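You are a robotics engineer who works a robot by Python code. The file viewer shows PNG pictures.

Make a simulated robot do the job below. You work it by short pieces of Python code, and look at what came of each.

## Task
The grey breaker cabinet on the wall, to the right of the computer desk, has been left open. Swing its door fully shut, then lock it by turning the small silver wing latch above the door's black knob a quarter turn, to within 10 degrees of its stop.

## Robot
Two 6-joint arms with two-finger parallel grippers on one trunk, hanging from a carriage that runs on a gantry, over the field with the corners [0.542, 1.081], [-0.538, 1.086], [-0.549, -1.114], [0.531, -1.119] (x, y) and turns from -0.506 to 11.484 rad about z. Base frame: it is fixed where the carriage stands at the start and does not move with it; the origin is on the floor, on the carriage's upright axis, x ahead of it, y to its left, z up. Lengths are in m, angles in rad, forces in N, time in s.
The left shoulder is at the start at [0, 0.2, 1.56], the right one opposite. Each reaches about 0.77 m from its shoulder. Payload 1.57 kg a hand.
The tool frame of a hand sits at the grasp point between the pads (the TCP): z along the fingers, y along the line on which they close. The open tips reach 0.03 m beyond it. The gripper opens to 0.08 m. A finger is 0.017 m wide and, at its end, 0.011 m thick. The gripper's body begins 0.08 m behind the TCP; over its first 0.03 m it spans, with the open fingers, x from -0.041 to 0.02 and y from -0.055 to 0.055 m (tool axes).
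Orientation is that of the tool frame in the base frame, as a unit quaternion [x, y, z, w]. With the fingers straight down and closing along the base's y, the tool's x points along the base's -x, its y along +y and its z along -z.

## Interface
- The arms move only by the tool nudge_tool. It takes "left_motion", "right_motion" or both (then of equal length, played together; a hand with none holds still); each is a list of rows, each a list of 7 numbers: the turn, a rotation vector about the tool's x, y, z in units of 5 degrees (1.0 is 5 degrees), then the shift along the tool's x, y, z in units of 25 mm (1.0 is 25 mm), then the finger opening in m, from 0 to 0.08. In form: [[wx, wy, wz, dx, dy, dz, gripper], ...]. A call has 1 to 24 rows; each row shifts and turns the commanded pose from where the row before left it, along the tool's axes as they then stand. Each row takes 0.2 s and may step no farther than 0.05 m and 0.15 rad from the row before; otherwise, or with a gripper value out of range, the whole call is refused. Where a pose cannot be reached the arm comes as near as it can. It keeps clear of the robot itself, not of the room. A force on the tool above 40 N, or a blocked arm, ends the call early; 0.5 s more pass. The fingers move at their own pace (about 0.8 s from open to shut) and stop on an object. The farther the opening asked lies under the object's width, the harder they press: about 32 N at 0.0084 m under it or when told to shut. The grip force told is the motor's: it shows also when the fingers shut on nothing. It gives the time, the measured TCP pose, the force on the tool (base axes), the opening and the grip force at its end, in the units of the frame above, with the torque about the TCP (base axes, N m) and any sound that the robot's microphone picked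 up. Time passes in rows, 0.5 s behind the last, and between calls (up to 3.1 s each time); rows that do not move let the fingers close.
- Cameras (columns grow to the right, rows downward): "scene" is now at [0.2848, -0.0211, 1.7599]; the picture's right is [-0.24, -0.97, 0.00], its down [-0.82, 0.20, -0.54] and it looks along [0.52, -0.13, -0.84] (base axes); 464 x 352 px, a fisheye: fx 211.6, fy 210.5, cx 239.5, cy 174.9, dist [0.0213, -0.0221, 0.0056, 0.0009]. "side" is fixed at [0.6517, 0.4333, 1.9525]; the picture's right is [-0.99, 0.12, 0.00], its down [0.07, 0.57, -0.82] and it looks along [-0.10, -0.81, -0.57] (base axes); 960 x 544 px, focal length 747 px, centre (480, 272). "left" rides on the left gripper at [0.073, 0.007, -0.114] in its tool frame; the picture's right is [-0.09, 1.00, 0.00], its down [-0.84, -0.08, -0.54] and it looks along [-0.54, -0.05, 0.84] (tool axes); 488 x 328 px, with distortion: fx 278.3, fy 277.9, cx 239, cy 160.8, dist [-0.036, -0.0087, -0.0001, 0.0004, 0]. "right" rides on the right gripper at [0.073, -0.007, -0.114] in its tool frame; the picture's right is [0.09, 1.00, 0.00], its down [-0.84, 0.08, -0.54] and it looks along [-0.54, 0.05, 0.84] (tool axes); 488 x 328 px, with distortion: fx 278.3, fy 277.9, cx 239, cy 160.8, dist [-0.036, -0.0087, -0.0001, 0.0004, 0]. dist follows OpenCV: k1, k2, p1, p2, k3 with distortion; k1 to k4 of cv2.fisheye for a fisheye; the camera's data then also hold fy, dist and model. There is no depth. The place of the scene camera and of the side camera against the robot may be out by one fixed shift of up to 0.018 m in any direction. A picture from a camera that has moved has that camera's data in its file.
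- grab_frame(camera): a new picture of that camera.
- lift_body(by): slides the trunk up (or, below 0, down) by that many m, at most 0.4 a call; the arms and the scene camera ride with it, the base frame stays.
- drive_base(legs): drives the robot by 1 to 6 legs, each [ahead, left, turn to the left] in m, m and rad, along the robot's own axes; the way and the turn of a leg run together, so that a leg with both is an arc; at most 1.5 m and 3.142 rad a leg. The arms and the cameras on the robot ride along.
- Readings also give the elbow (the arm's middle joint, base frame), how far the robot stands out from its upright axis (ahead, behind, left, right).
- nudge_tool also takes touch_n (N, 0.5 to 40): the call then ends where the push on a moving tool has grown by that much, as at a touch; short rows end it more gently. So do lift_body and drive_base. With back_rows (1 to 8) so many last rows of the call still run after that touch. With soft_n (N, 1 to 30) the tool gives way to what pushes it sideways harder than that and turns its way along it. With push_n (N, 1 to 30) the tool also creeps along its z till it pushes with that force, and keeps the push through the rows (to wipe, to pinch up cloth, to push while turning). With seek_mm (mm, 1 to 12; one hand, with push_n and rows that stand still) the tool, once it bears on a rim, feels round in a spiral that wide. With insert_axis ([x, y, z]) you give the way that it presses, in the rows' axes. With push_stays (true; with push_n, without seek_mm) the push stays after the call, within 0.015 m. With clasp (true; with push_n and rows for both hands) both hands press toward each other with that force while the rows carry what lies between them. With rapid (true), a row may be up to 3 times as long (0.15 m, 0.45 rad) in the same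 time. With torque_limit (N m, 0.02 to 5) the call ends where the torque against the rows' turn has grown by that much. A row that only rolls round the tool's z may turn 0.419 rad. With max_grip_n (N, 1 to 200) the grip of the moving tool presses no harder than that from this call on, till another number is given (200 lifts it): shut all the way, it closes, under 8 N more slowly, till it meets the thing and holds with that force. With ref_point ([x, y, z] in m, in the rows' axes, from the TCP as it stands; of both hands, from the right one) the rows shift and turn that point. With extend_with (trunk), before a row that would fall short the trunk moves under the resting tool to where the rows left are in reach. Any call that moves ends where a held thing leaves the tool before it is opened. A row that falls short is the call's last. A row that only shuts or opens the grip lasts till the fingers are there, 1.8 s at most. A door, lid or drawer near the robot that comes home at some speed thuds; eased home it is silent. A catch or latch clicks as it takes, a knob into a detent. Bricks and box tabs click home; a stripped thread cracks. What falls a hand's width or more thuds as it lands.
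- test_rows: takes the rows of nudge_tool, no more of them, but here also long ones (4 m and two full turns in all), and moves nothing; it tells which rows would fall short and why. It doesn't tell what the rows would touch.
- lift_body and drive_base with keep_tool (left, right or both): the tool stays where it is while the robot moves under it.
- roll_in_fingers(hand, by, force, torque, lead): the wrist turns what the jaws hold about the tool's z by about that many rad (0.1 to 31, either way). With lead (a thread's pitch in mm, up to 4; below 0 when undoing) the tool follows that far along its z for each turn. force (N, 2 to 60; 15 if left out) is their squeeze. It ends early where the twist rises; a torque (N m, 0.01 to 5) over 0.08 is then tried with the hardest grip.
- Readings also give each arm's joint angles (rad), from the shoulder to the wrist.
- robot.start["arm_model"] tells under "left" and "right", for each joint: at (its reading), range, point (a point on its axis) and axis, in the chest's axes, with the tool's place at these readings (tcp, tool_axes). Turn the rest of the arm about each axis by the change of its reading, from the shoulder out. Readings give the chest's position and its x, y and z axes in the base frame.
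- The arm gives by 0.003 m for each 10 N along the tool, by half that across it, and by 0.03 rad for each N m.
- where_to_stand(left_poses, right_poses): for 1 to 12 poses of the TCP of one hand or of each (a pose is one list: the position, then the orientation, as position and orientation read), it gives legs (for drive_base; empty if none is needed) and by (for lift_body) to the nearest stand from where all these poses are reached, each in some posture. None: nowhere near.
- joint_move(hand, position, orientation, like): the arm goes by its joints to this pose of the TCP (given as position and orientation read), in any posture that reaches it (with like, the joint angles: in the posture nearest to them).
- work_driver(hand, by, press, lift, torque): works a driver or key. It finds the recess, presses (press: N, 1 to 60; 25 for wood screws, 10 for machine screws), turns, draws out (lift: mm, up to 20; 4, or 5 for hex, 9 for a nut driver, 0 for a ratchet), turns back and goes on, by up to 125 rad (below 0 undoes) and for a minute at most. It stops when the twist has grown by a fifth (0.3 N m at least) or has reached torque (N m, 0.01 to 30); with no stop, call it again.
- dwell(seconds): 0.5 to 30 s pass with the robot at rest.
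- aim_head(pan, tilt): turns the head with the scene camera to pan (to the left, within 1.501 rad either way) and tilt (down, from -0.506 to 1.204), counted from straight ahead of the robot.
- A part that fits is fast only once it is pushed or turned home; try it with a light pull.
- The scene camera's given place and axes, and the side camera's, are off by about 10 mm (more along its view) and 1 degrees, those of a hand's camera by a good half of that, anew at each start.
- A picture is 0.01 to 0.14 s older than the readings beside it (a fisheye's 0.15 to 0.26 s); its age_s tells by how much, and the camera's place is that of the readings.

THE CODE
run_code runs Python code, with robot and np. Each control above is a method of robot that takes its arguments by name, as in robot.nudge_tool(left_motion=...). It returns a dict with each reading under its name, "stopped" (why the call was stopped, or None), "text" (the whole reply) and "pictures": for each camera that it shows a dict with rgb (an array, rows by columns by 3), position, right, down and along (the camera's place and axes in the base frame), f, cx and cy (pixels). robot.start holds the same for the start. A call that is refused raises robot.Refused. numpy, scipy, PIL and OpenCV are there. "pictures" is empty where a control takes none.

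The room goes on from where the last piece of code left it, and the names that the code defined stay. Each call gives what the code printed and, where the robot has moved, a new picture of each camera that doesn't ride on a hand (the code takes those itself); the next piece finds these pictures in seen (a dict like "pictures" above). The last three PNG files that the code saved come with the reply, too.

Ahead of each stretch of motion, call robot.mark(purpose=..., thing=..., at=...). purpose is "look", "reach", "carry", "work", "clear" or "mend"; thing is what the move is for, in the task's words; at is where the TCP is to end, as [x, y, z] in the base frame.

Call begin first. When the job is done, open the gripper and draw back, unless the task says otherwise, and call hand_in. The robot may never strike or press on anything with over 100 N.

Request:
begin()

```text
The code runs in /workdir/runs/start0.
time: 0.0
left_position: [0.4207, 0.2, 0.9987]
left_orientation: [0.0, 1.0, 0.0, -0.001]
left_ft_force: [0.3, 0.8, -0.3]
left_wrist_torque: [0.01, 0.02, 0.01]
left_width: 0.08
left_gripper_force: 0.2
left_joint angles: [0.0, 0.881, 0.0, 0.04, 0.0, -0.923, 0.0]
left_elbow: [0.2559, 0.2003, 1.3941]
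right_position: [0.3719, -0.4073, 0.9994]
right_orientation: [0.0, 1.0, 0.001, 0.001]
right_ft_force: [0.2, 0.1, 0.4]
right_wrist_torque: [-0.01, 0.0, -0.02]
right_width: 0.0801
right_gripper_force: 0.0
right_joint angles: [0.506, 0.859, 0.0, 0.101, 0.0, -0.96, -0.506]
right_elbow: [0.2196, -0.3202, 1.3861]
trunk travel left (down, up): [-0.559, 0.077]
robot x, y, heading: [0.0004, 0.0016, 0.005]
stands out: [0.463, 0.094, 0.263, 0.46]
chest position: [-0.0003, -0.0009, 1.5596]
chest axes: [[1.0, 0.0, 0.0], [0.0, 1.0, 0.0], [0.0, 0.0, 1.0]]
head pan, tilt: [-0.244, 1.002]
at 0 s; pictures: scene, side
```

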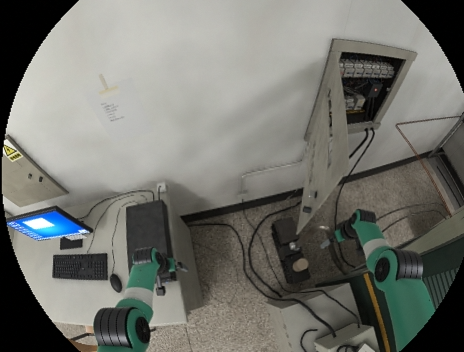

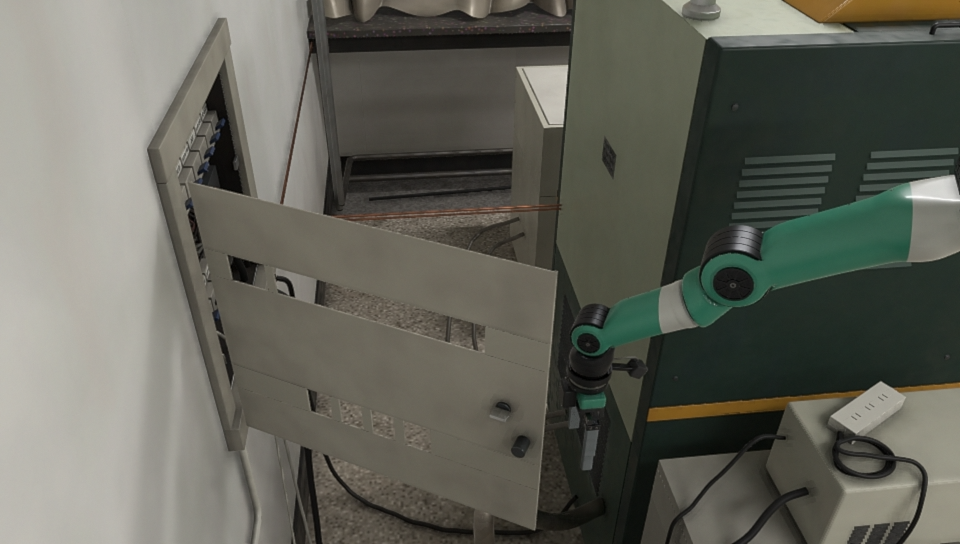

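```python
import numpy as np, cv2, json
from PIL import Image
st=robot.start
for k,v in st.items():
    if k not in('pictures','text'): print(k, v)
for c,p in st['pictures'].items():
    print(c,{k:v for k,v in p.items() if k!='rgb'})
def save(p,name,box=None,s=1):
    im=Image.fromarray(p['rgb'])
    if box: im=im.crop(box)
    im=im.resize((int(im.width*s),int(im.height*s)),Image.LANCZOS)
    im.save(name)
save(st['pictures']['scene'],'sc.png',(240,0,464,300),4)
save(st['pictures']['side'],'sd.png',(120,0,680,544),2)
```

```text
stopped None
time 0.0
left_position [0.4207, 0.2, 0.9987]
left_orientation [0.0, 1.0, 0.0, -0.001]
left_ft_force [0.3, 0.8, -0.3]
left_wrist_torque [0.01, 0.02, 0.01]
left_width 0.08
left_gripper_force 0.2
left_joint angles [0.0, 0.881, 0.0, 0.04, 0.0, -0.923, 0.0]
left_elbow [0.2559, 0.2003, 1.3941]
right_position [0.3719, -0.4073, 0.9994]
right_orientation [0.0, 1.0, 0.001, 0.001]
right_ft_force [0.2, 0.1, 0.4]
right_wrist_torque [-0.01, 0.0, -0.02]
right_width 0.0801
right_gripper_force 0.0
right_joint angles [0.506, 0.859, 0.0, 0.101, 0.0, -0.96, -0.506]
right_elbow [0.2196, -0.3202, 1.3861]
trunk travel left (down, up) [-0.559, 0.077]
robot x, y, heading [0.0004, 0.0016, 0.005]
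stands out [0.463, 0.094, 0.263, 0.46]
chest position [-0.0003, -0.0009, 1.5596]
chest axes [[1.0, 0.0, 0.0], [0.0, 1.0, 0.0], [0.0, 0.0, 1.0]]
head pan, tilt [-0.244, 1.002]
arm_model {'left': {'at': [0.0, 0.88087, 0.0, 0.03997, 0.0, -0.92345, 0.0], 'range': [[-1.8675, 1.8675], [-1.15192, 2.16421], [0.0, 0.0], [0.03491, 2.56563], [-2.86234, 2.86234], [-0.95993, 2.00713], [-3.00197, 3.00197]], 'point': [[0.0, 0.1996, 0.0952], [0.0, 0.1996, 0.0], [0.0701, 0.1996, -0.0578], [0.2549, 0.1996, -0.167], [0.2946, 0.1996, -0.2391], [0.4218, 0.1996, -0.3359], [0.4216, 0.1996, -0.4059]], 'axis': [[0.0, 0.0, 1.0], [0.0, -1.0, 0.0], [0.0, 0.0, 0.0], [0.0, -1.0, 0.0], [-0.7961, 0.0, 0.6052], [0.0, -1.0, 0.0], [0.0026, 0.0, 1.0]], 'slides': [False, False, False, False, False, False, False], 'tcp': [0.4212, 0.1996, -0.5609], 'tool_axes': [[-1.0, 0.0001, 0.0026], [0.0001, 1.0, 0.0], [-0.0026, 0.0, -1.0]]}, 'right': {'at': [0.50615, 0.85835, 0.0, 0.10175, 0.0, -0.95993, -0.50615], 'range': [[-1.8675, 1.8675], [-1.15192, 2.16421], [0.0, 0.0], [0.03491, 2.56563], [-2.86234, 2.86234], [-0.95993, 2.00713], [-3.00197, 3.00197]], 'point': [[0.0, -0.1996, 0.0952], [0.0, -0.1996, 0.0], [0.0601, -0.2329, -0.0594], [0.2196, -0.3213, -0.1727], [0.2567, -0.3419, -0.2432], [0.3713, -0.4054, -0.3349], [0.3713, -0.4054, -0.4049]], 'axis': [[0.0, 0.0, -1.0], [-0.4848, -0.8746, 0.0], [0.0, 0.0, 0.0], [-0.4848, -0.8746, 0.0], [0.7165, -0.3971, -0.5735], [-0.4848, -0.8746, 0.0], [0.0001, -0.0001, -1.0]], 'slides': [False, False, False, False, False, False, False], 'tcp': [0.3713, -0.4054, -0.5599], 'tool_axes': [[-1.0, 0.0, -0.0001], [0.0, 1.0, -0.0001], [0.0001, -0.0001, -1.0]]}}
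scene {'position': array([ 0.2848, -0.0211,  1.7599]), 'right': array([-0.2424, -0.9702,  0.    ]), 'down': array([-0.8175,  0.2043, -0.5384]), 'along': array([ 0.5224, -0.1305, -0.8427]), 'f': 211.6, 'cx': 239.5, 'cy': 174.9, 'fy': 210.5, 'dist': array([ 0.0213, -0.0221,  0.0056,  0.0009]), 'model': 'fisheye', 'age_s': 0.157}
right {'position': array([ 0.2985, -0.411 ,  1.1124]), 'right': array([-0.0924,  0.9957, -0.0011]), 'down': array([0.8365, 0.0782, 0.5423]), 'along': array([ 0.5401,  0.0492, -0.8402]), 'f': 278.3, 'cx': 239.0, 'cy': 160.8, 'fy': 277.9, 'dist': array([-0.036 , -0.0087, -0.0001,  0.0004,  0.    ]), 'model': 'radial', 'age_s': 0.018}
left {'position': array([0.3492, 0.2053, 1.1139]), 'right': array([ 0.0914,  0.9958, -0.    ]), 'down': array([ 0.8386, -0.077 ,  0.5393]), 'along': array([ 0.537 , -0.0493, -0.8421]), 'f': 278.3, 'cx': 239.0, 'cy': 160.8, 'fy': 277.9, 'dist': array([-0.036 , -0.0087, -0.0001,  0.0004,  0.    ]), 'model': 'radial', 'age_s': 0.028}
side {'position': array([0.6517, 0.4333, 1.9525]), 'right': array([-0.9928,  0.1202,  0.    ]), 'down': array([ 0.069 ,  0.57  , -0.8187]), 'along': array([-0.0984, -0.8128, -0.5742]), 'f': 747.3, 'cx': 480.0, 'cy': 272.0, 'age_s': 0.035}
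at 0 s; pictures: sc.png, sd.png
```

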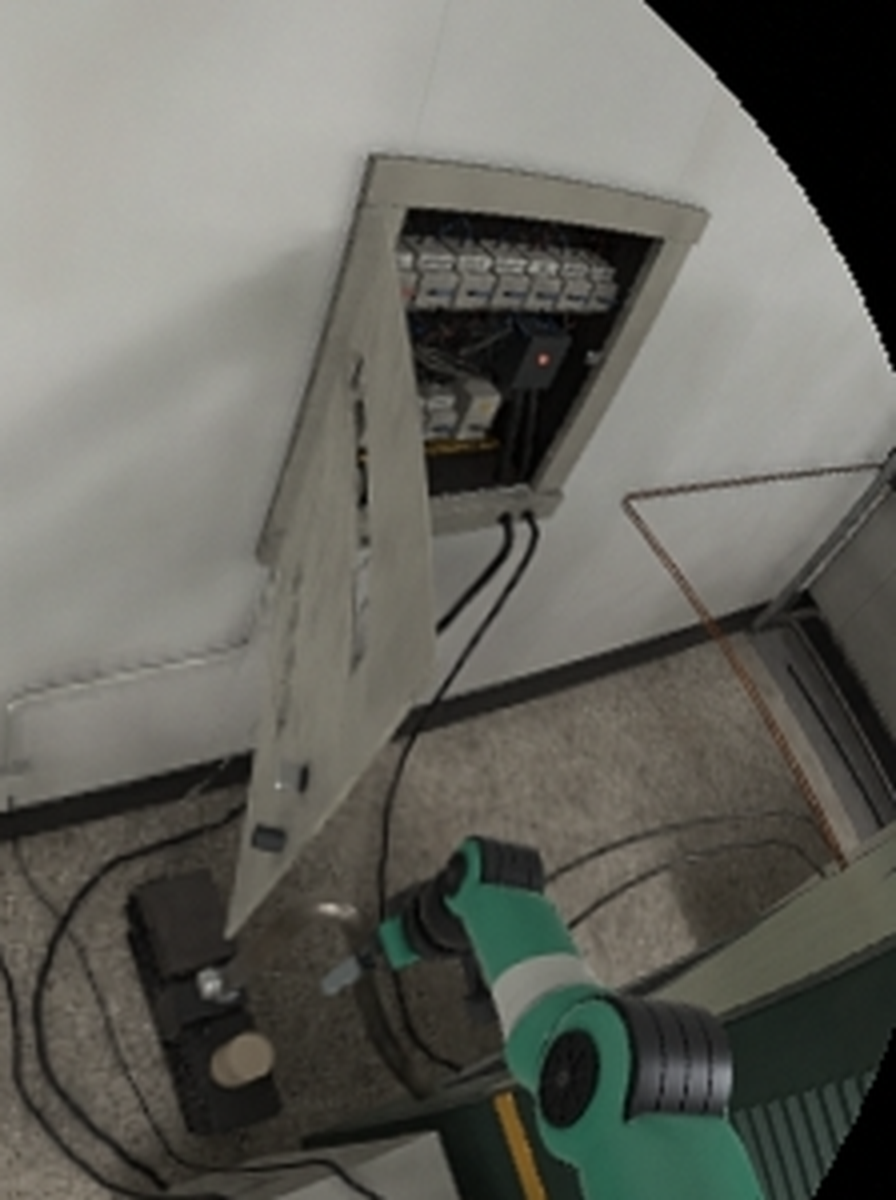

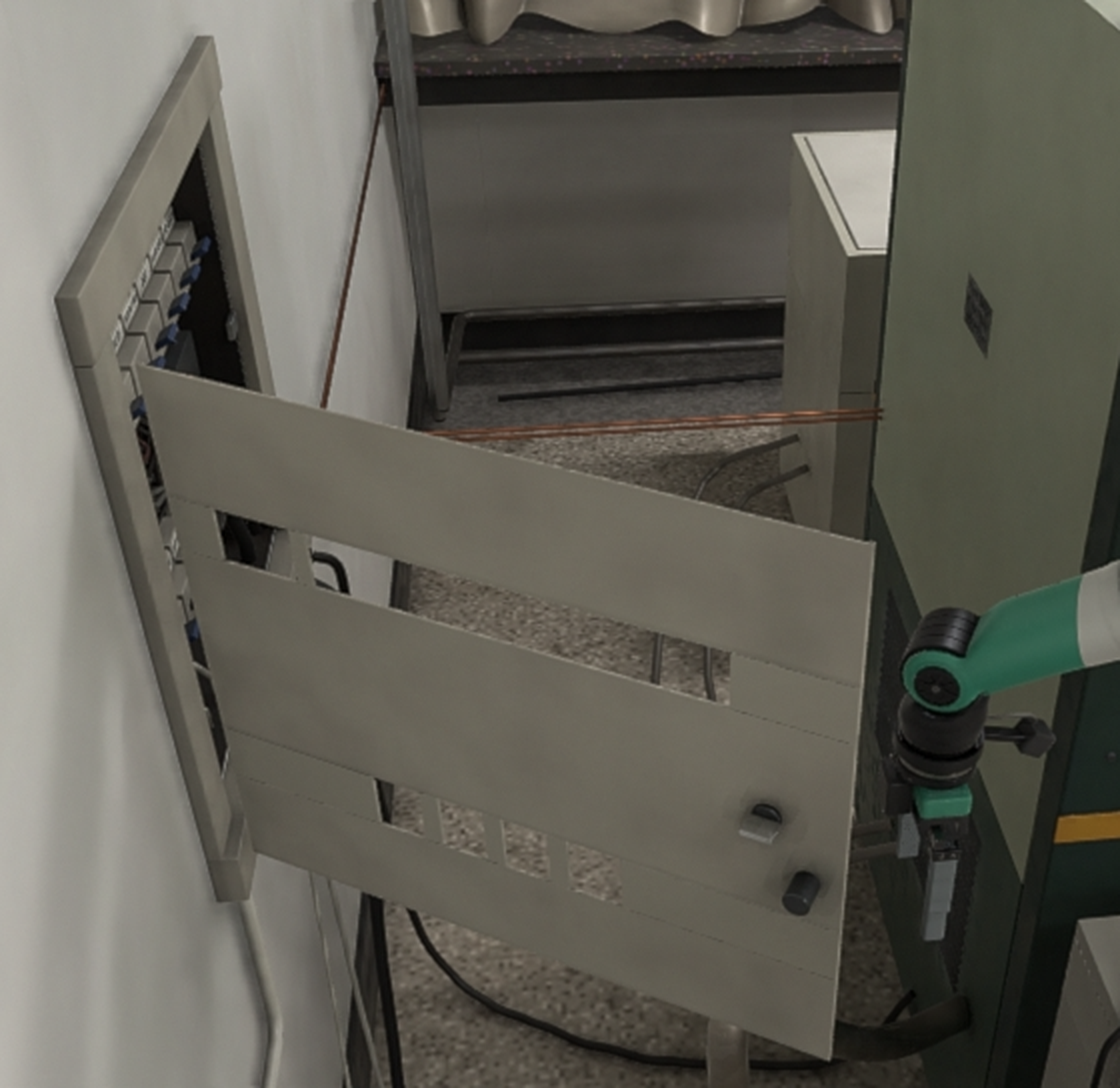

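```python
from scipy.spatial.transform import Rotation as R
np.set_printoptions(precision=4,suppress=True)
def ray(p,u,v):
    f=p['f'];fy=p.get('fy',f)
    K=np.array([[f,0,p['cx']],[0,fy,p['cy']],[0,0,1.]])
    pt=np.array([[[u,v]]],float)
    m=p.get('model')
    if m=='fisheye': x,y=cv2.fisheye.undistortPoints(pt,K,np.array(p['dist'],float))[0,0]
    elif m=='radial': x,y=cv2.undistortPoints(pt,K,np.array(p['dist'],float))[0,0]
    else: x,y=(u-p['cx'])/f,(v-p['cy'])/fy
    d=x*np.array(p['right'])+y*np.array(p['down'])+np.array(p['along'])
    return np.array(p['position'],float),d/np.linalg.norm(d)
def proj(p,X):
    X=np.atleast_2d(np.array(X,float))-p['position']
    c=np.stack([X@p['right'],X@p['down'],X@p['along']],1)
    f=p['f'];fy=p.get('fy',f)
    K=np.array([[f,0,p['cx']],[0,fy,p['cy']],[0,0,1.]])
    m=p.get('model')
    if m=='fisheye': return cv2.fisheye.projectPoints(c[None],np.zeros(3),np.zeros(3),K,np.array(p['dist'],float))[0][0]
    d=np.array(p['dist'],float) if m=='radial' else np.zeros(5)
    return cv2.projectPoints(c,np.zeros(3),np.zeros(3),K,d)[0][:,0]
def tri(*rays):
    A=np.zeros((3,3));b=np.zeros(3)
    for o,d in rays:
        M=np.eye(3)-np.outer(d,d);A+=M;b+=M@o
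    X=np.linalg.solve(A,b)
    return X,[round(float(np.linalg.norm(np.cross(X-o,d))),4) for o,d in rays]
P0=st['pictures'];sc=P0['scene'];sd=P0['side']
def S(u,v): return ray(sc,240+(u+.5)/4-.5,(v+.5)/4-.5)
def D(u,v): return ray(sd,120+(u+.5)/2-.5,(v+.5)/2-.5)
pts={'frameTL':((372,155),(76,298)),'frameTR':((710,213),(213,37)),'frameBL':((260,562),(248,900)),
'doorTopFree':((438,682),(874,543)),'doorBotFree':((229,938),(831,1060)),'doorTopHinge':((392,232),(138,365)),
'knob':((268,838),(801,893)),'latch':((288,778),(762,824)),'keeper':((592,357),(232,325))}
for k,(a,b) in pts.items(): print(k,*tri(S(*a),D(*b)))
print(proj(sd,[st['right_position']]),proj(sc,[st['right_position'],st['left_position']]))
save(P0['right'],'r.png',None,2);save(P0['left'],'l.png',None,2)
save(sd,'sd.png',(470,380,630,490),7)
```

```text
frameTL [ 0.9867 -0.576   1.4912] [0.001, 0.001]
frameTR [ 0.9868 -1.2027  1.4954] [0.0056, 0.0056]
frameBL [ 0.9837 -0.5885  0.8594] [0.004, 0.004]
doorTopFree [ 0.4606 -0.3182  1.4084] [0.0055, 0.0055]
doorBotFree [ 0.4683 -0.3219  0.8883] [0.0008, 0.0008]
doorTopHinge [ 0.9682 -0.6146  1.4127] [0.0022, 0.0022]
knob [ 0.5    -0.3161  1.1   ] [0.0008, 0.0008]
latch [ 0.5274 -0.329   1.1604] [0.0027, 0.0027]
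keeper [ 1.0091 -1.1161  1.2042] [0.003, 0.003]
[[584.99   439.4269]] [[331.5057 242.035 ]
 [170.6123 270.1401]]
at 0 s; pictures: r.png, l.png, sd.png
```

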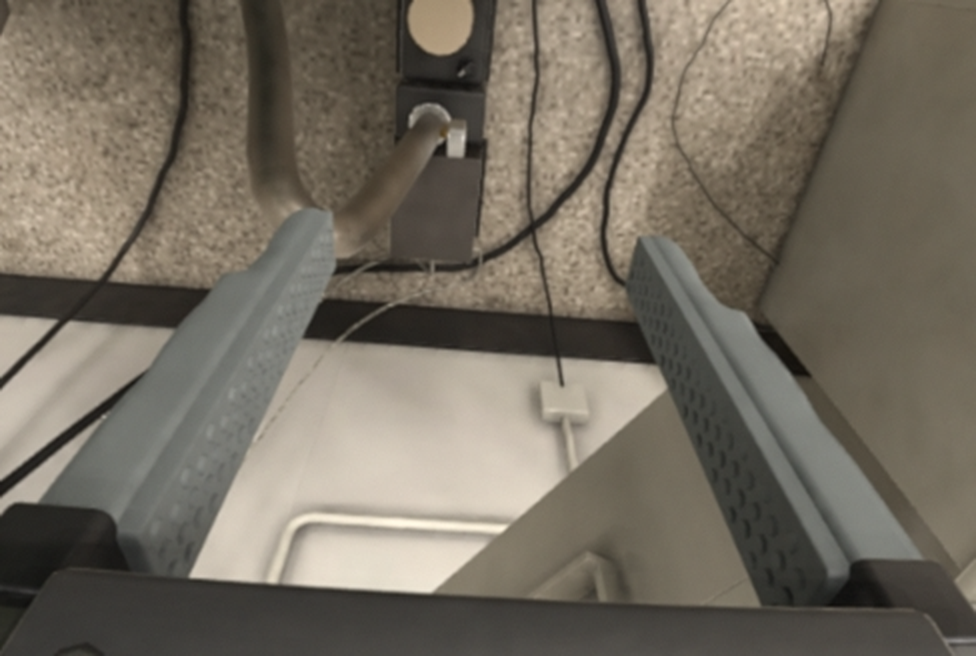

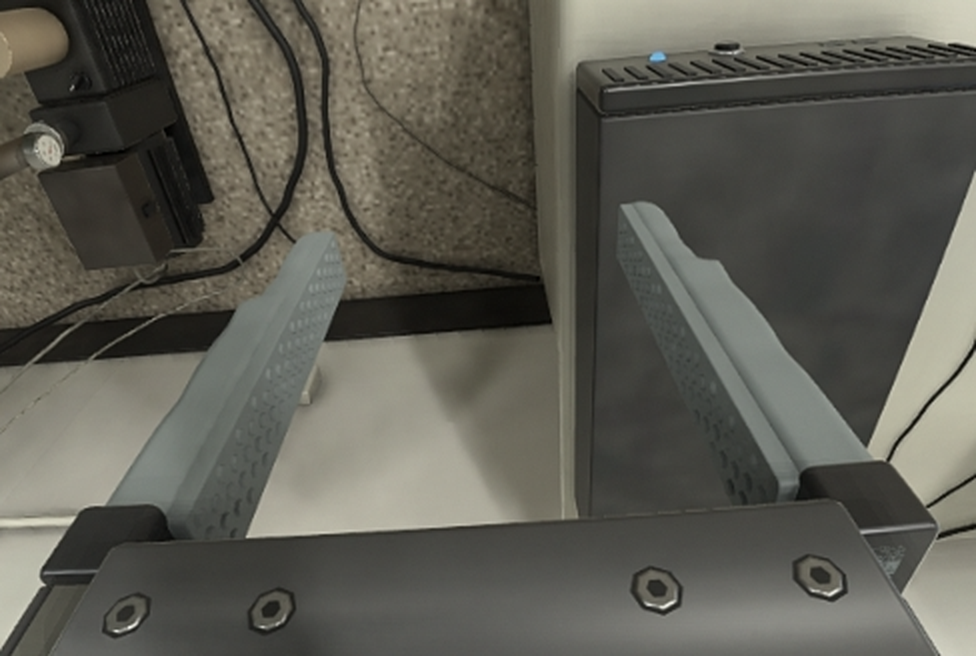

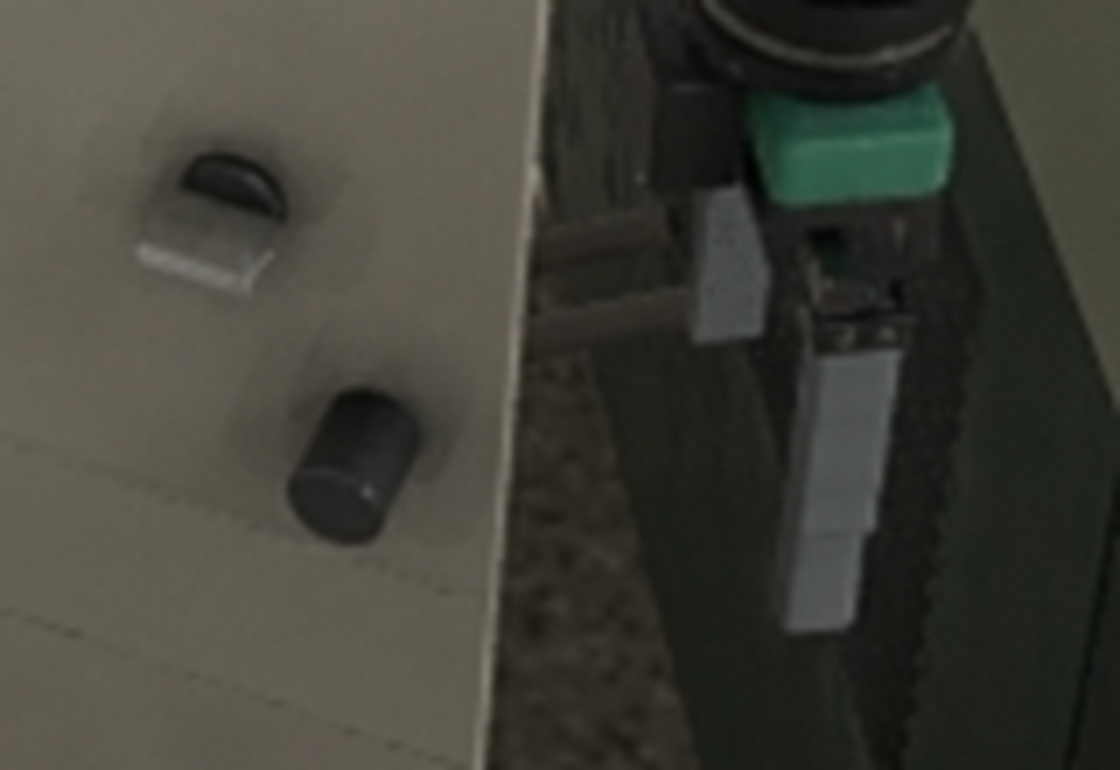

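```python
def saveg(p,name,box,s,step=20,gain=1.0):
    a=np.clip(p['rgb'].astype(float)*gain,0,255).astype(np.uint8)
    im=Image.fromarray(a).crop(box)
    im=im.resize((int(im.width*s),int(im.height*s)),Image.BICUBIC)
    a=np.array(im)
    for u in range((box[0]//step+1)*step,box[2],step):
        x=int((u-box[0]+.5)*s);cv2.line(a,(x,0),(x,8),(255,255,0),1);cv2.putText(a,str(u),(x-12,20),0,.4,(255,255,0),1)
    for v in range((box[1]//step+1)*step,box[3],step):
        y=int((v-box[1]+.5)*s);cv2.line(a,(0,y),(8,y),(255,255,0),1);cv2.putText(a,str(v),(10,y+4),0,.4,(255,255,0),1)
    Image.fromarray(a).save(name)
saveg(sc,'a.png',(280,190,464,352),6,20,1.6)
saveg(sc,'b.png',(295,25,430,160),8,10,1.3)
saveg(sd,'c.png',(500,0,960,544),2,40,1.4)
```

```text
at 0 s; pictures: a.png, b.png, c.png
```

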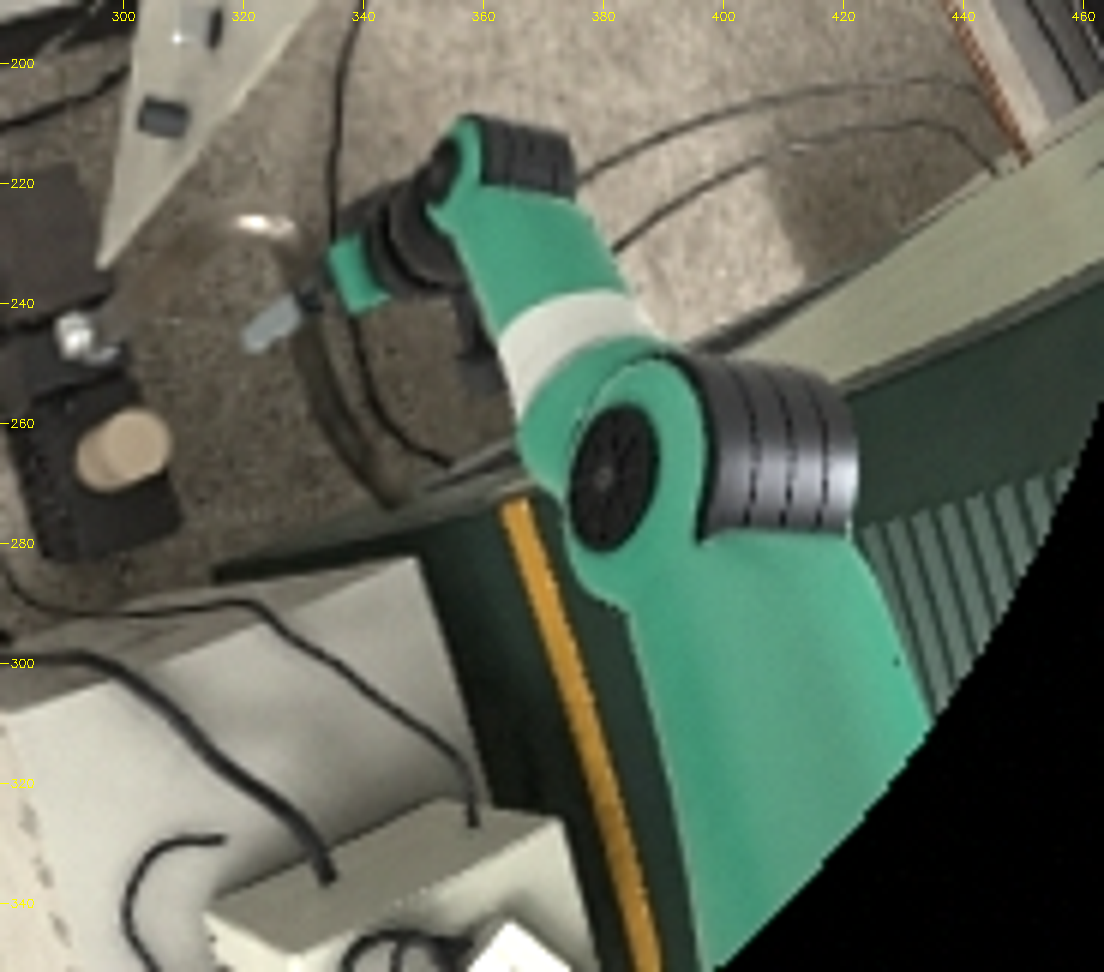

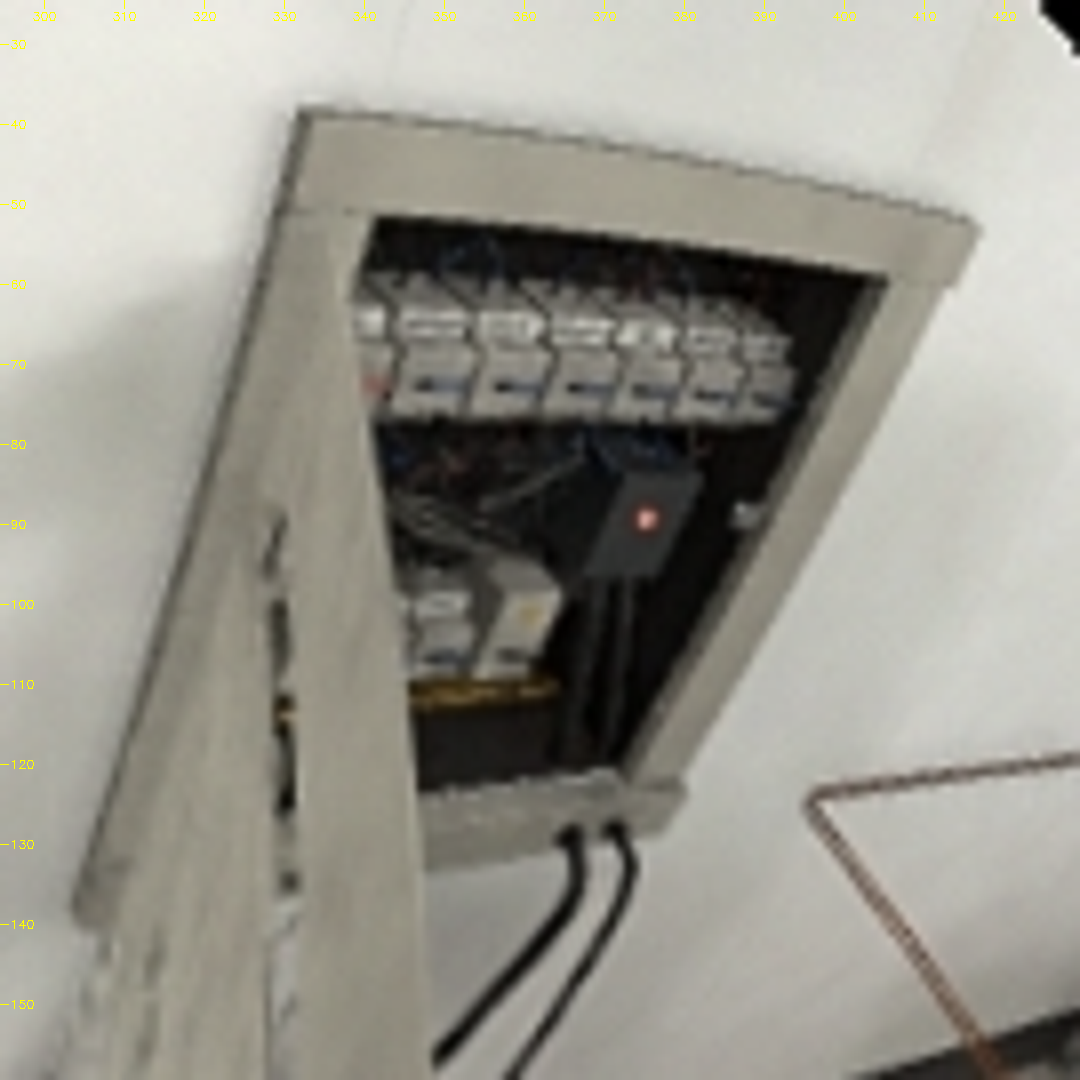

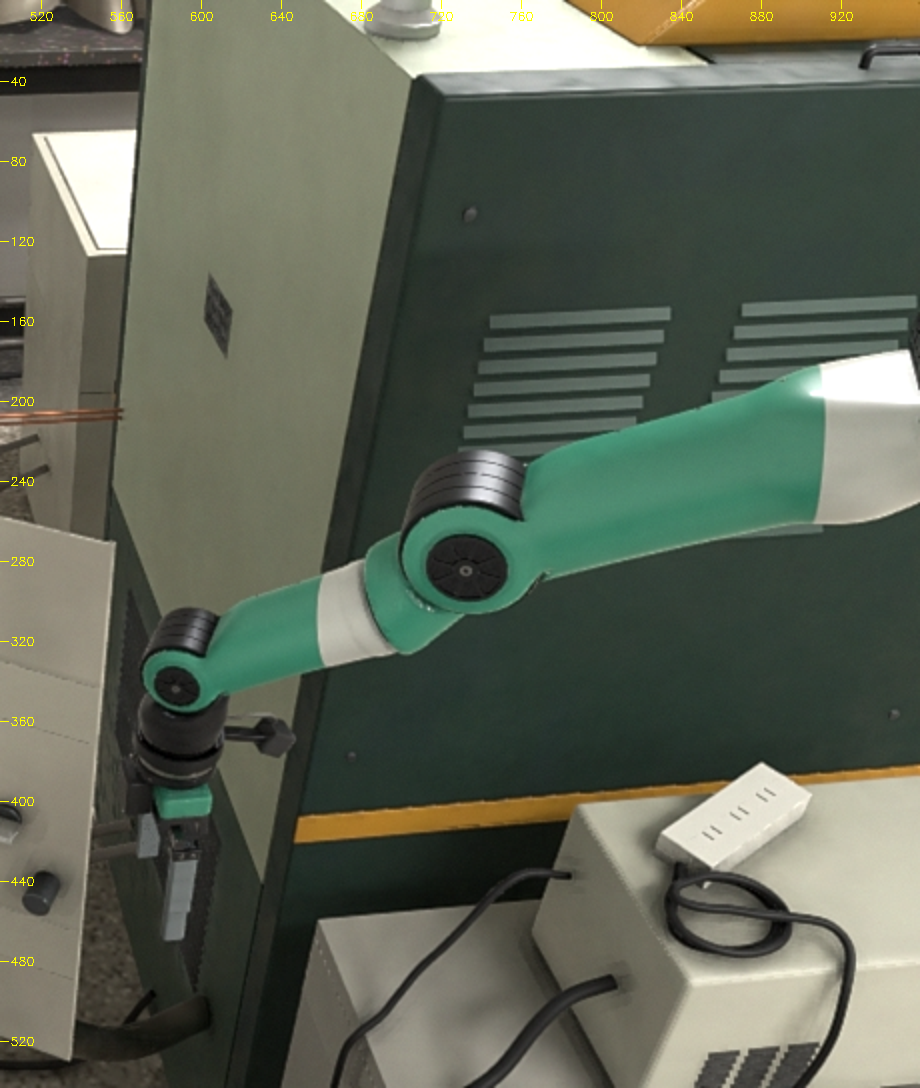

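```python
def onplane(r,n,c):
    o,d=r;n=np.array(n,float);return o+d*(c-n@o)/(n@d)
print('stripe end',tri(ray(sc,363,273),ray(sd,648,408)))
print('box corner',tri(ray(sc,349,283),ray(sd,659,460)))
print('white box',tri(ray(sc,355,323),ray(sd,789,402)))
print('white box2',tri(ray(sc,313,342),ray(sd,845,489)))
print('pipe end',tri(ray(sc,451,216),ray(sd,561,207)))
X,_=tri(ray(sc,363,273),ray(sd,648,408))
for uv in [(722,49),(712,38),(960,45),(650,400)]:
    print(uv,onplane(ray(sd,*uv),[0,1,0],X[1]))
for uv in [(707,38),(664,0),(573,0),(556,245),(631,440)]:
    print(uv,onplane(ray(sd,*uv),[1,0,0],X[0]+.02))
print('floor corner',onplane(ray(sc,315,284),[0,0,1],0))
# frame corners
for uv in [(332,38.5),(417,53),(341.5,51.5),(405,59.5),(372,122),(380,124),(377.5,129),(304.5,139)]:
    print(uv,onplane(ray(sc,*uv),[1,0,0],0.985))
for uv in [(158,149),(226,18),(189,182),(244,425),(244,449),(556,271),(535,530),(220,61)]:
    print(uv,onplane(ray(sd,*uv),[1,0,0],0.985), onplane(ray(sd,*uv),[0,0,1],1.41), onplane(ray(sd,*uv),[0,0,1],0.888))
saveg(sd,'c.png',(140,0,300,250),5,20,1.4)
saveg(sd,'b.png',(180,250,340,470),5,20,1.4)
```

```text
stripe end (array([ 0.1985, -0.5565,  0.8979]), [0.0049, 0.0049])
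box corner (array([ 0.1681, -0.5364,  0.7705]), [0.001, 0.001])
white box (array([ 0.0787, -0.3284,  1.1286]), [0.0023, 0.0023])
white box2 (array([ 0.0646, -0.1881,  1.0994]), [0.0056, 0.0056])
pipe end (array([ 0.1847, -1.4477,  0.8477]), [0.0081, 0.0081])
(722, 49) [ 0.1898 -0.5565  1.6066]
(712, 38) [ 0.2074 -0.5565  1.6227]
(960, 45) [-0.1729 -0.5565  1.598 ]
(650, 400) [ 0.2021 -0.5565  0.9244]
(707, 38) [ 0.2185 -0.5478  1.6259]
(664, 0) [ 0.2185 -0.7331  1.6273]
(573, 0) [ 0.2185 -1.3295  1.4682]
(556, 245) [ 0.2185 -1.329   0.7837]
(631, 440) [ 0.2185 -0.5758  0.7938]
floor corner [ 0.1884 -0.6362  0.    ]
(332, 38.5) [ 0.985  -0.5721  1.4919]
(417, 53) [ 0.985 -1.202  1.5  ]
(341.5, 51.5) [ 0.985  -0.6397  1.4341]
(405, 59.5) [ 0.985  -1.1128  1.4403]
(372, 122) [ 0.985  -1.1041  0.9425]
(380, 124) [ 0.985  -1.2097  0.911 ]
(377.5, 129) [ 0.985  -1.217   0.8581]
(304.5, 139) [ 0.985  -0.5871  0.8732]
(158, 149) [ 0.985  -0.5711  1.4919] [ 1.0443 -0.7499  1.41  ] [ 1.4221 -1.8883  0.888 ]
(226, 18) [ 0.985 -1.186  1.495] [ 1.0469 -1.4868  1.41  ] [ 1.4272 -3.3343  0.888 ]
(189, 182) [ 0.985  -0.6721  1.3861] [ 0.971  -0.6255  1.41  ] [ 1.2782 -1.6443  0.888 ]
(244, 425) [ 0.985  -0.6339  0.874 ] [ 0.8194 -0.1035  1.41  ] [ 0.9807 -0.6201  0.888 ]
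(244, 449) [ 0.985  -0.5973  0.8465] [ 0.8152 -0.0722  1.41  ] [ 0.9725 -0.5586  0.888 ]
(556, 271) [0.985  1.7723 2.9102] [ 0.4629 -0.3252  1.41  ] [ 0.2812 -1.0551  0.888 ]
(535, 530) [0.985  1.8039 3.8868] [0.5582 0.0489 1.41  ] [ 0.4683 -0.321   0.888 ]
(220, 61) [ 0.985  -1.0543  1.45  ] [ 1.0115 -1.1728  1.41  ] [ 1.3578 -2.7181  0.888 ]
at 0 s; pictures: c.png, b.png
```

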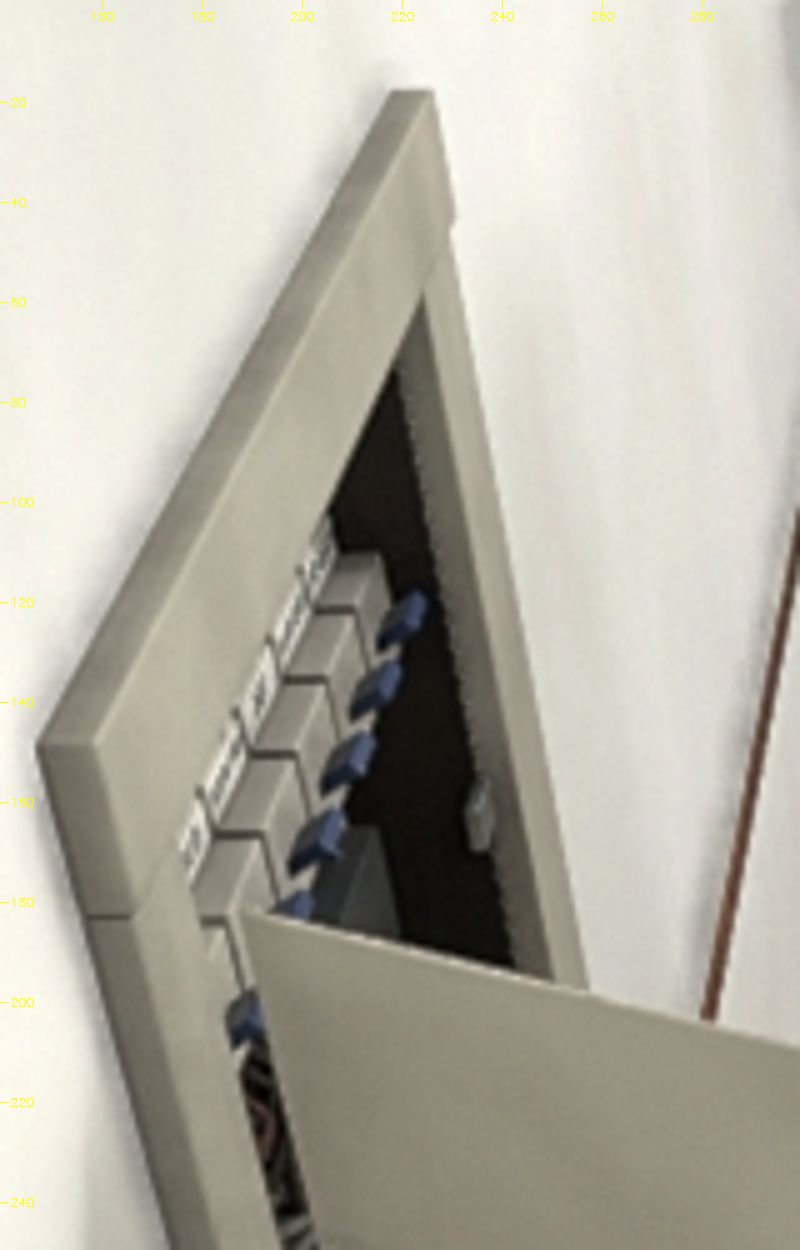

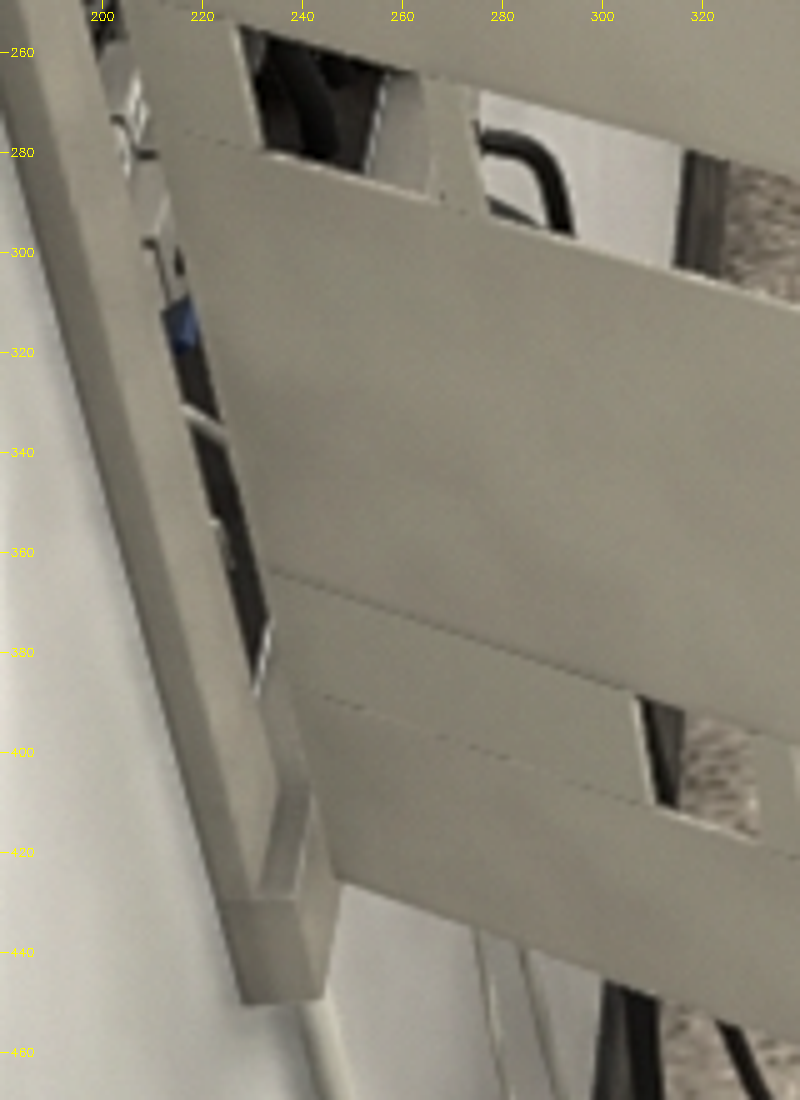

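```python
def tips(pos,q,w):
    Rm=R.from_quat(q).as_matrix();pos=np.array(pos)
    return np.array([pos+Rm@[sx*0.0085,sy*(w/2+oy),0.03] for sy in(1,-1) for oy in(0,0.011) for sx in(1,-1)])
def overlay(p,name,box,s,X,gain=1.3,lines=None):
    a=np.clip(p['rgb'].astype(float)*gain,0,255).astype(np.uint8)
    im=Image.fromarray(a).crop(box);im=im.resize((int(im.width*s),int(im.height*s)),Image.BICUBIC);a=np.array(im)
    f=lambda uv:(int(round((uv[0]-box[0]+.5)*s-.5)),int(round((uv[1]-box[1]+.5)*s-.5)))
    if X is not None:
        for uv in proj(p,X): cv2.circle(a,f(uv),2,(255,0,0),-1)
    for A,B in (lines or []):
        for uv in proj(p,np.linspace(A,B,40)): cv2.circle(a,f(uv),1,(0,255,255),-1)
    Image.fromarray(a).save(name)
TR=tips(st['right_position'],st['right_orientation'],0.08);TL=tips(st['left_position'],st['left_orientation'],0.08)
H=np.array([0.972,-0.622]);F=np.array([0.465,-0.321])
def doorlines(H,F,z0=0.888,z1=1.41):
    return [([*H,z0],[*F,z0]),([*H,z1],[*F,z1]),([*H,z0],[*H,z1]),([*F,z0],[*F,z1])]
overlay(sd,'a.png',(520,380,640,540),6,TR,lines=doorlines(H,F))
overlay(sc,'b.png',(130,190,380,310),5,np.vstack([TR,TL]),lines=doorlines(H,F))
overlay(P0['right'],'c.png',(0,0,488,328),2,TR,lines=doorlines(H,F)[:1])
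d=(F-H)/np.linalg.norm(F-H);n=np.array([d[1],-d[0],0]);print(d,n,np.linalg.norm(F-H))
def rz(uv):
    X=onplane(ray(sd,*uv),n,n[:2]@H);return round((X[:2]-H)@d,3),round(X[2],3)
for k,uv in dict(slotTL=(226,253),slotBL=(232,279),slotTR=(486,326),slotBR=(485,352),lowTL=(306,388),lowBR=(430,452),lowTR=(430,427),latch=(503,409),knob=(523,441)).items(): print(k,rz(uv))
print('toggle',tri(ray(sc,390,74.5),ray(sd,220,123)))
L=P0['left']
print('tower corner',tri(ray(L,300,43),ray(sc,174,281)), tri(ray(L,300,55),ray(sc,173,277)))
```

```text
[-0.8599  0.5105] [0.5105 0.8599 0.    ] 0.5896185207403173
slotTL (np.float64(0.044), np.float64(1.294))
slotBL (np.float64(0.044), np.float64(1.243))
slotTR (np.float64(0.495), np.float64(1.293))
slotBR (np.float64(0.494), np.float64(1.245))
lowTL (np.float64(0.156), np.float64(1.043))
lowBR (np.float64(0.395), np.float64(0.989))
lowTR (np.float64(0.397), np.float64(1.05))
latch (np.float64(0.524), np.float64(1.143))
knob (np.float64(0.558), np.float64(1.088))
toggle (array([ 1.0175, -1.0852,  1.3081]), [0.0001, 0.0001])
tower corner (array([0.4191, 0.2786, 0.711 ]), [0.0055, 0.0055]) (array([0.439 , 0.2815, 0.7028]), [0.0032, 0.0032])
at 0 s; pictures: a.png, b.png, c.png
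```

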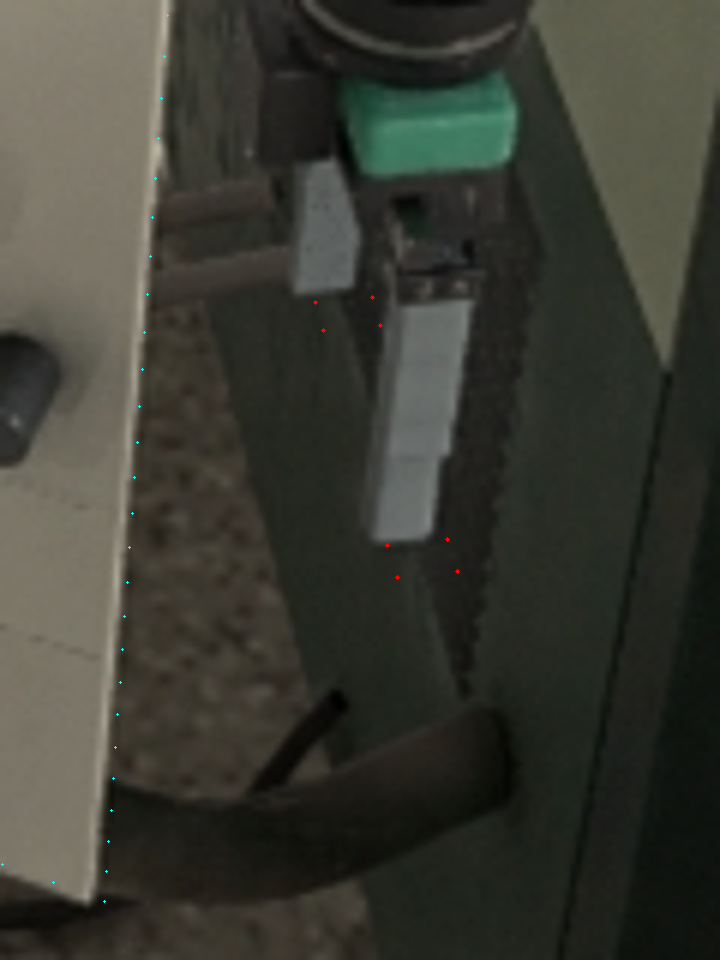

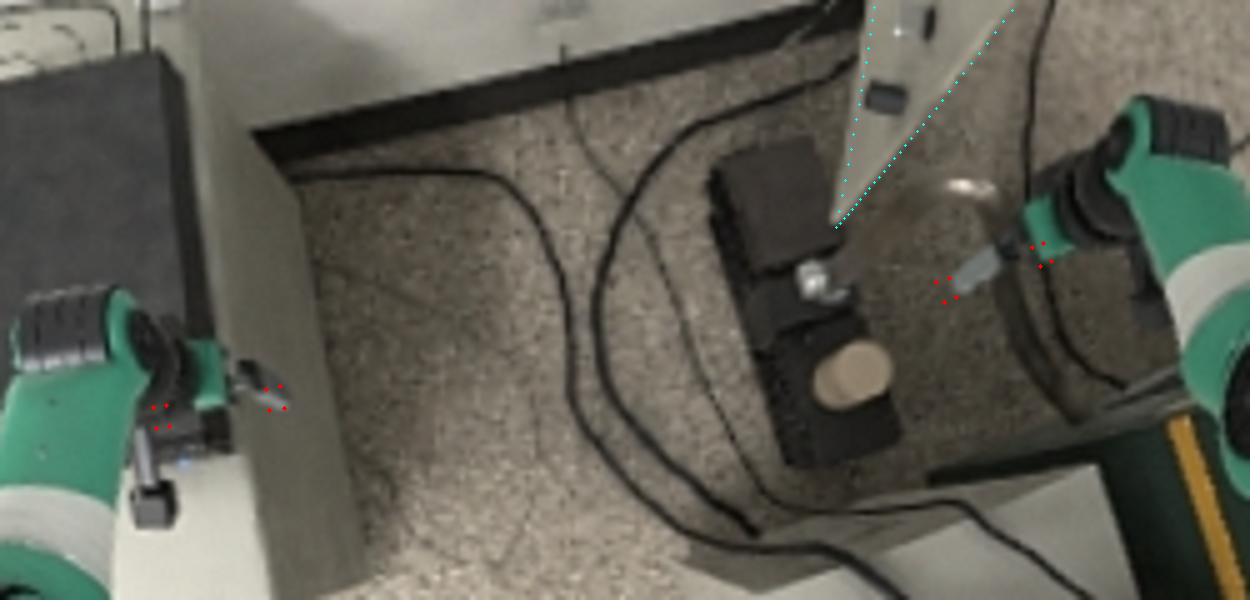

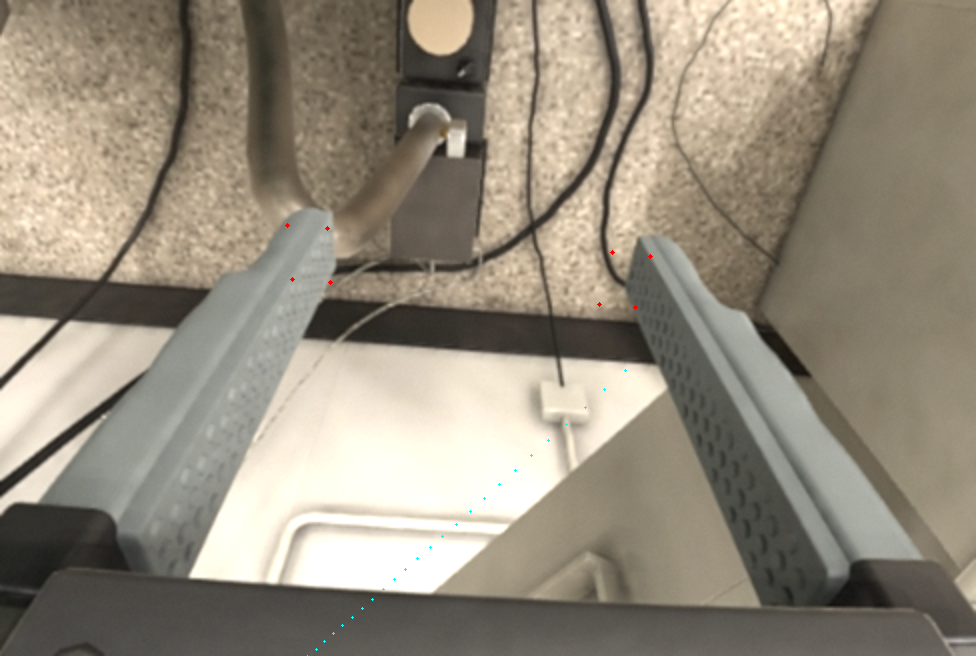

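```python
from scipy.optimize import least_squares
def adj(p,x):
    q=dict(p);Rm=R.from_rotvec(x[3:6]).as_matrix()
    q['position']=np.array(p['position'])+x[:3]
    for k in('right','down','along'): q[k]=Rm@np.array(p[k])
    return q
rc=P0['right']
Rr=R.from_quat(st['right_orientation']).as_matrix();pr=np.array(st['right_position'])
Rl=R.from_quat(st['left_orientation']).as_matrix();pl=np.array(st['left_position'])
def res(x):
    a=adj(sc,x[0:6]);b=adj(sd,x[6:12]);c=adj(rc,x[12:18])
    hx,hy,fx,fy,z0,z1,wx,wy,wa,ww,wz0,wz1=x[18:30]
    r=[*(x[0:3]/.012),*(x[3:6]/.012),*(x[6:9]/.014),*(x[9:12]/.012),*(x[12:15]/.004),*(x[15:18]/.007)]
    def ob(p,X,uv,s): r.extend((proj(p,X)[0]-uv)/s)
    ob(a,[fx,fy,z1],(349.2,170),1.5);ob(a,[fx,fy,z0],(296.5,234.3),.8)
    ob(b,[fx,fy,z1],(556.5,271),1);ob(b,[fx,fy,z0],(535,530),1)
    ob(b,[hx,hy,z1],(188.5,181),1);ob(b,[hx,hy,z0],(246.5,425),1.5)
    e=np.array([np.sin(wa),-np.cos(wa)]);w0=np.array([wx,wy]);w1=w0+ww*e
    ob(a,[*w0,wz1],(332.5,38.5),.8);ob(a,[*w1,wz1],(417,53),.8)
    ob(b,[*w0,wz1],(158.5,148),1);ob(b,[*w1,wz1],(226,18),1)
    r.append(wa/.02)
    # fingertips
    ob(b,pr+Rr@[0,.049,.03],(586.7,469.5),1.5);ob(b,pr+Rr@[0,-.04,.03],(573.8,428),1.5)
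    ob(a,pr+Rr@[0,.045,.03],(321,247),1.);ob(a,pl+Rl@[0,-.045,.03],(186.3,270),1.)
    ob(c,pr+Rr@[.0085,-.04,.03],(165,105),3);ob(c,pr+Rr@[.0085,.04,.03],(319,119),3)
    # lower edge in the hand camera
    for uv in[(217,296),(333,194)]:
        o,dd=ray(c,*uv);A=np.array([hx,hy,z0]);B=np.array([fx,fy,z0]);nn=np.cross(A-o,B-o);nn/=np.linalg.norm(nn);r.append(nn@dd*278/1.)
    return np.array(r)
x0=np.r_[np.zeros(18),.972,-.622,.465,-.321,.888,1.41,.985,-.573,0,.62,.86,1.49]
s=least_squares(res,x0);print(s.x[:18].reshape(3,6));print(s.x[18:]);print(np.round(s.fun,1))
print(np.hypot(s.x[18]-s.x[20],s.x[19]-s.x[21]))
```

```text
[[ 0.0133 -0.0008 -0.0005  0.0111  0.0141  0.0008]
 [ 0.0013  0.0033 -0.0127  0.0001  0.0096  0.001 ]
 [ 0.0063 -0.003  -0.0036 -0.0007  0.0007 -0.0038]]
[  0.9593  -0.5894   0.4639  -0.3034   0.8986   1.4122   0.9792  -0.5593
   0.0042   0.6156 -38.2924   1.4814]
[ 1.1 -0.1 -0.   0.9  1.2  0.1  0.1  0.2 -0.9  0.   0.8  0.1  1.6 -0.8
 -0.9 -0.1  0.1 -0.5  0.1 -1.  -0.5  0.9  0.   0.1  0.  -0.5 -0.3  0.2
  0.3  0.  -0.1  0.2 -0.2  0.1 -0.  -0.1  0.1 -0.1  0.2 -0.3 -0.3  0.3
  0.8  0.4  0.1  0.2 -0.5  0.8  0.4 -1.1 -0.1  0.6 -0.4]
0.571988711751934
at 0 s; pictures: none, as the robot has not moved
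```

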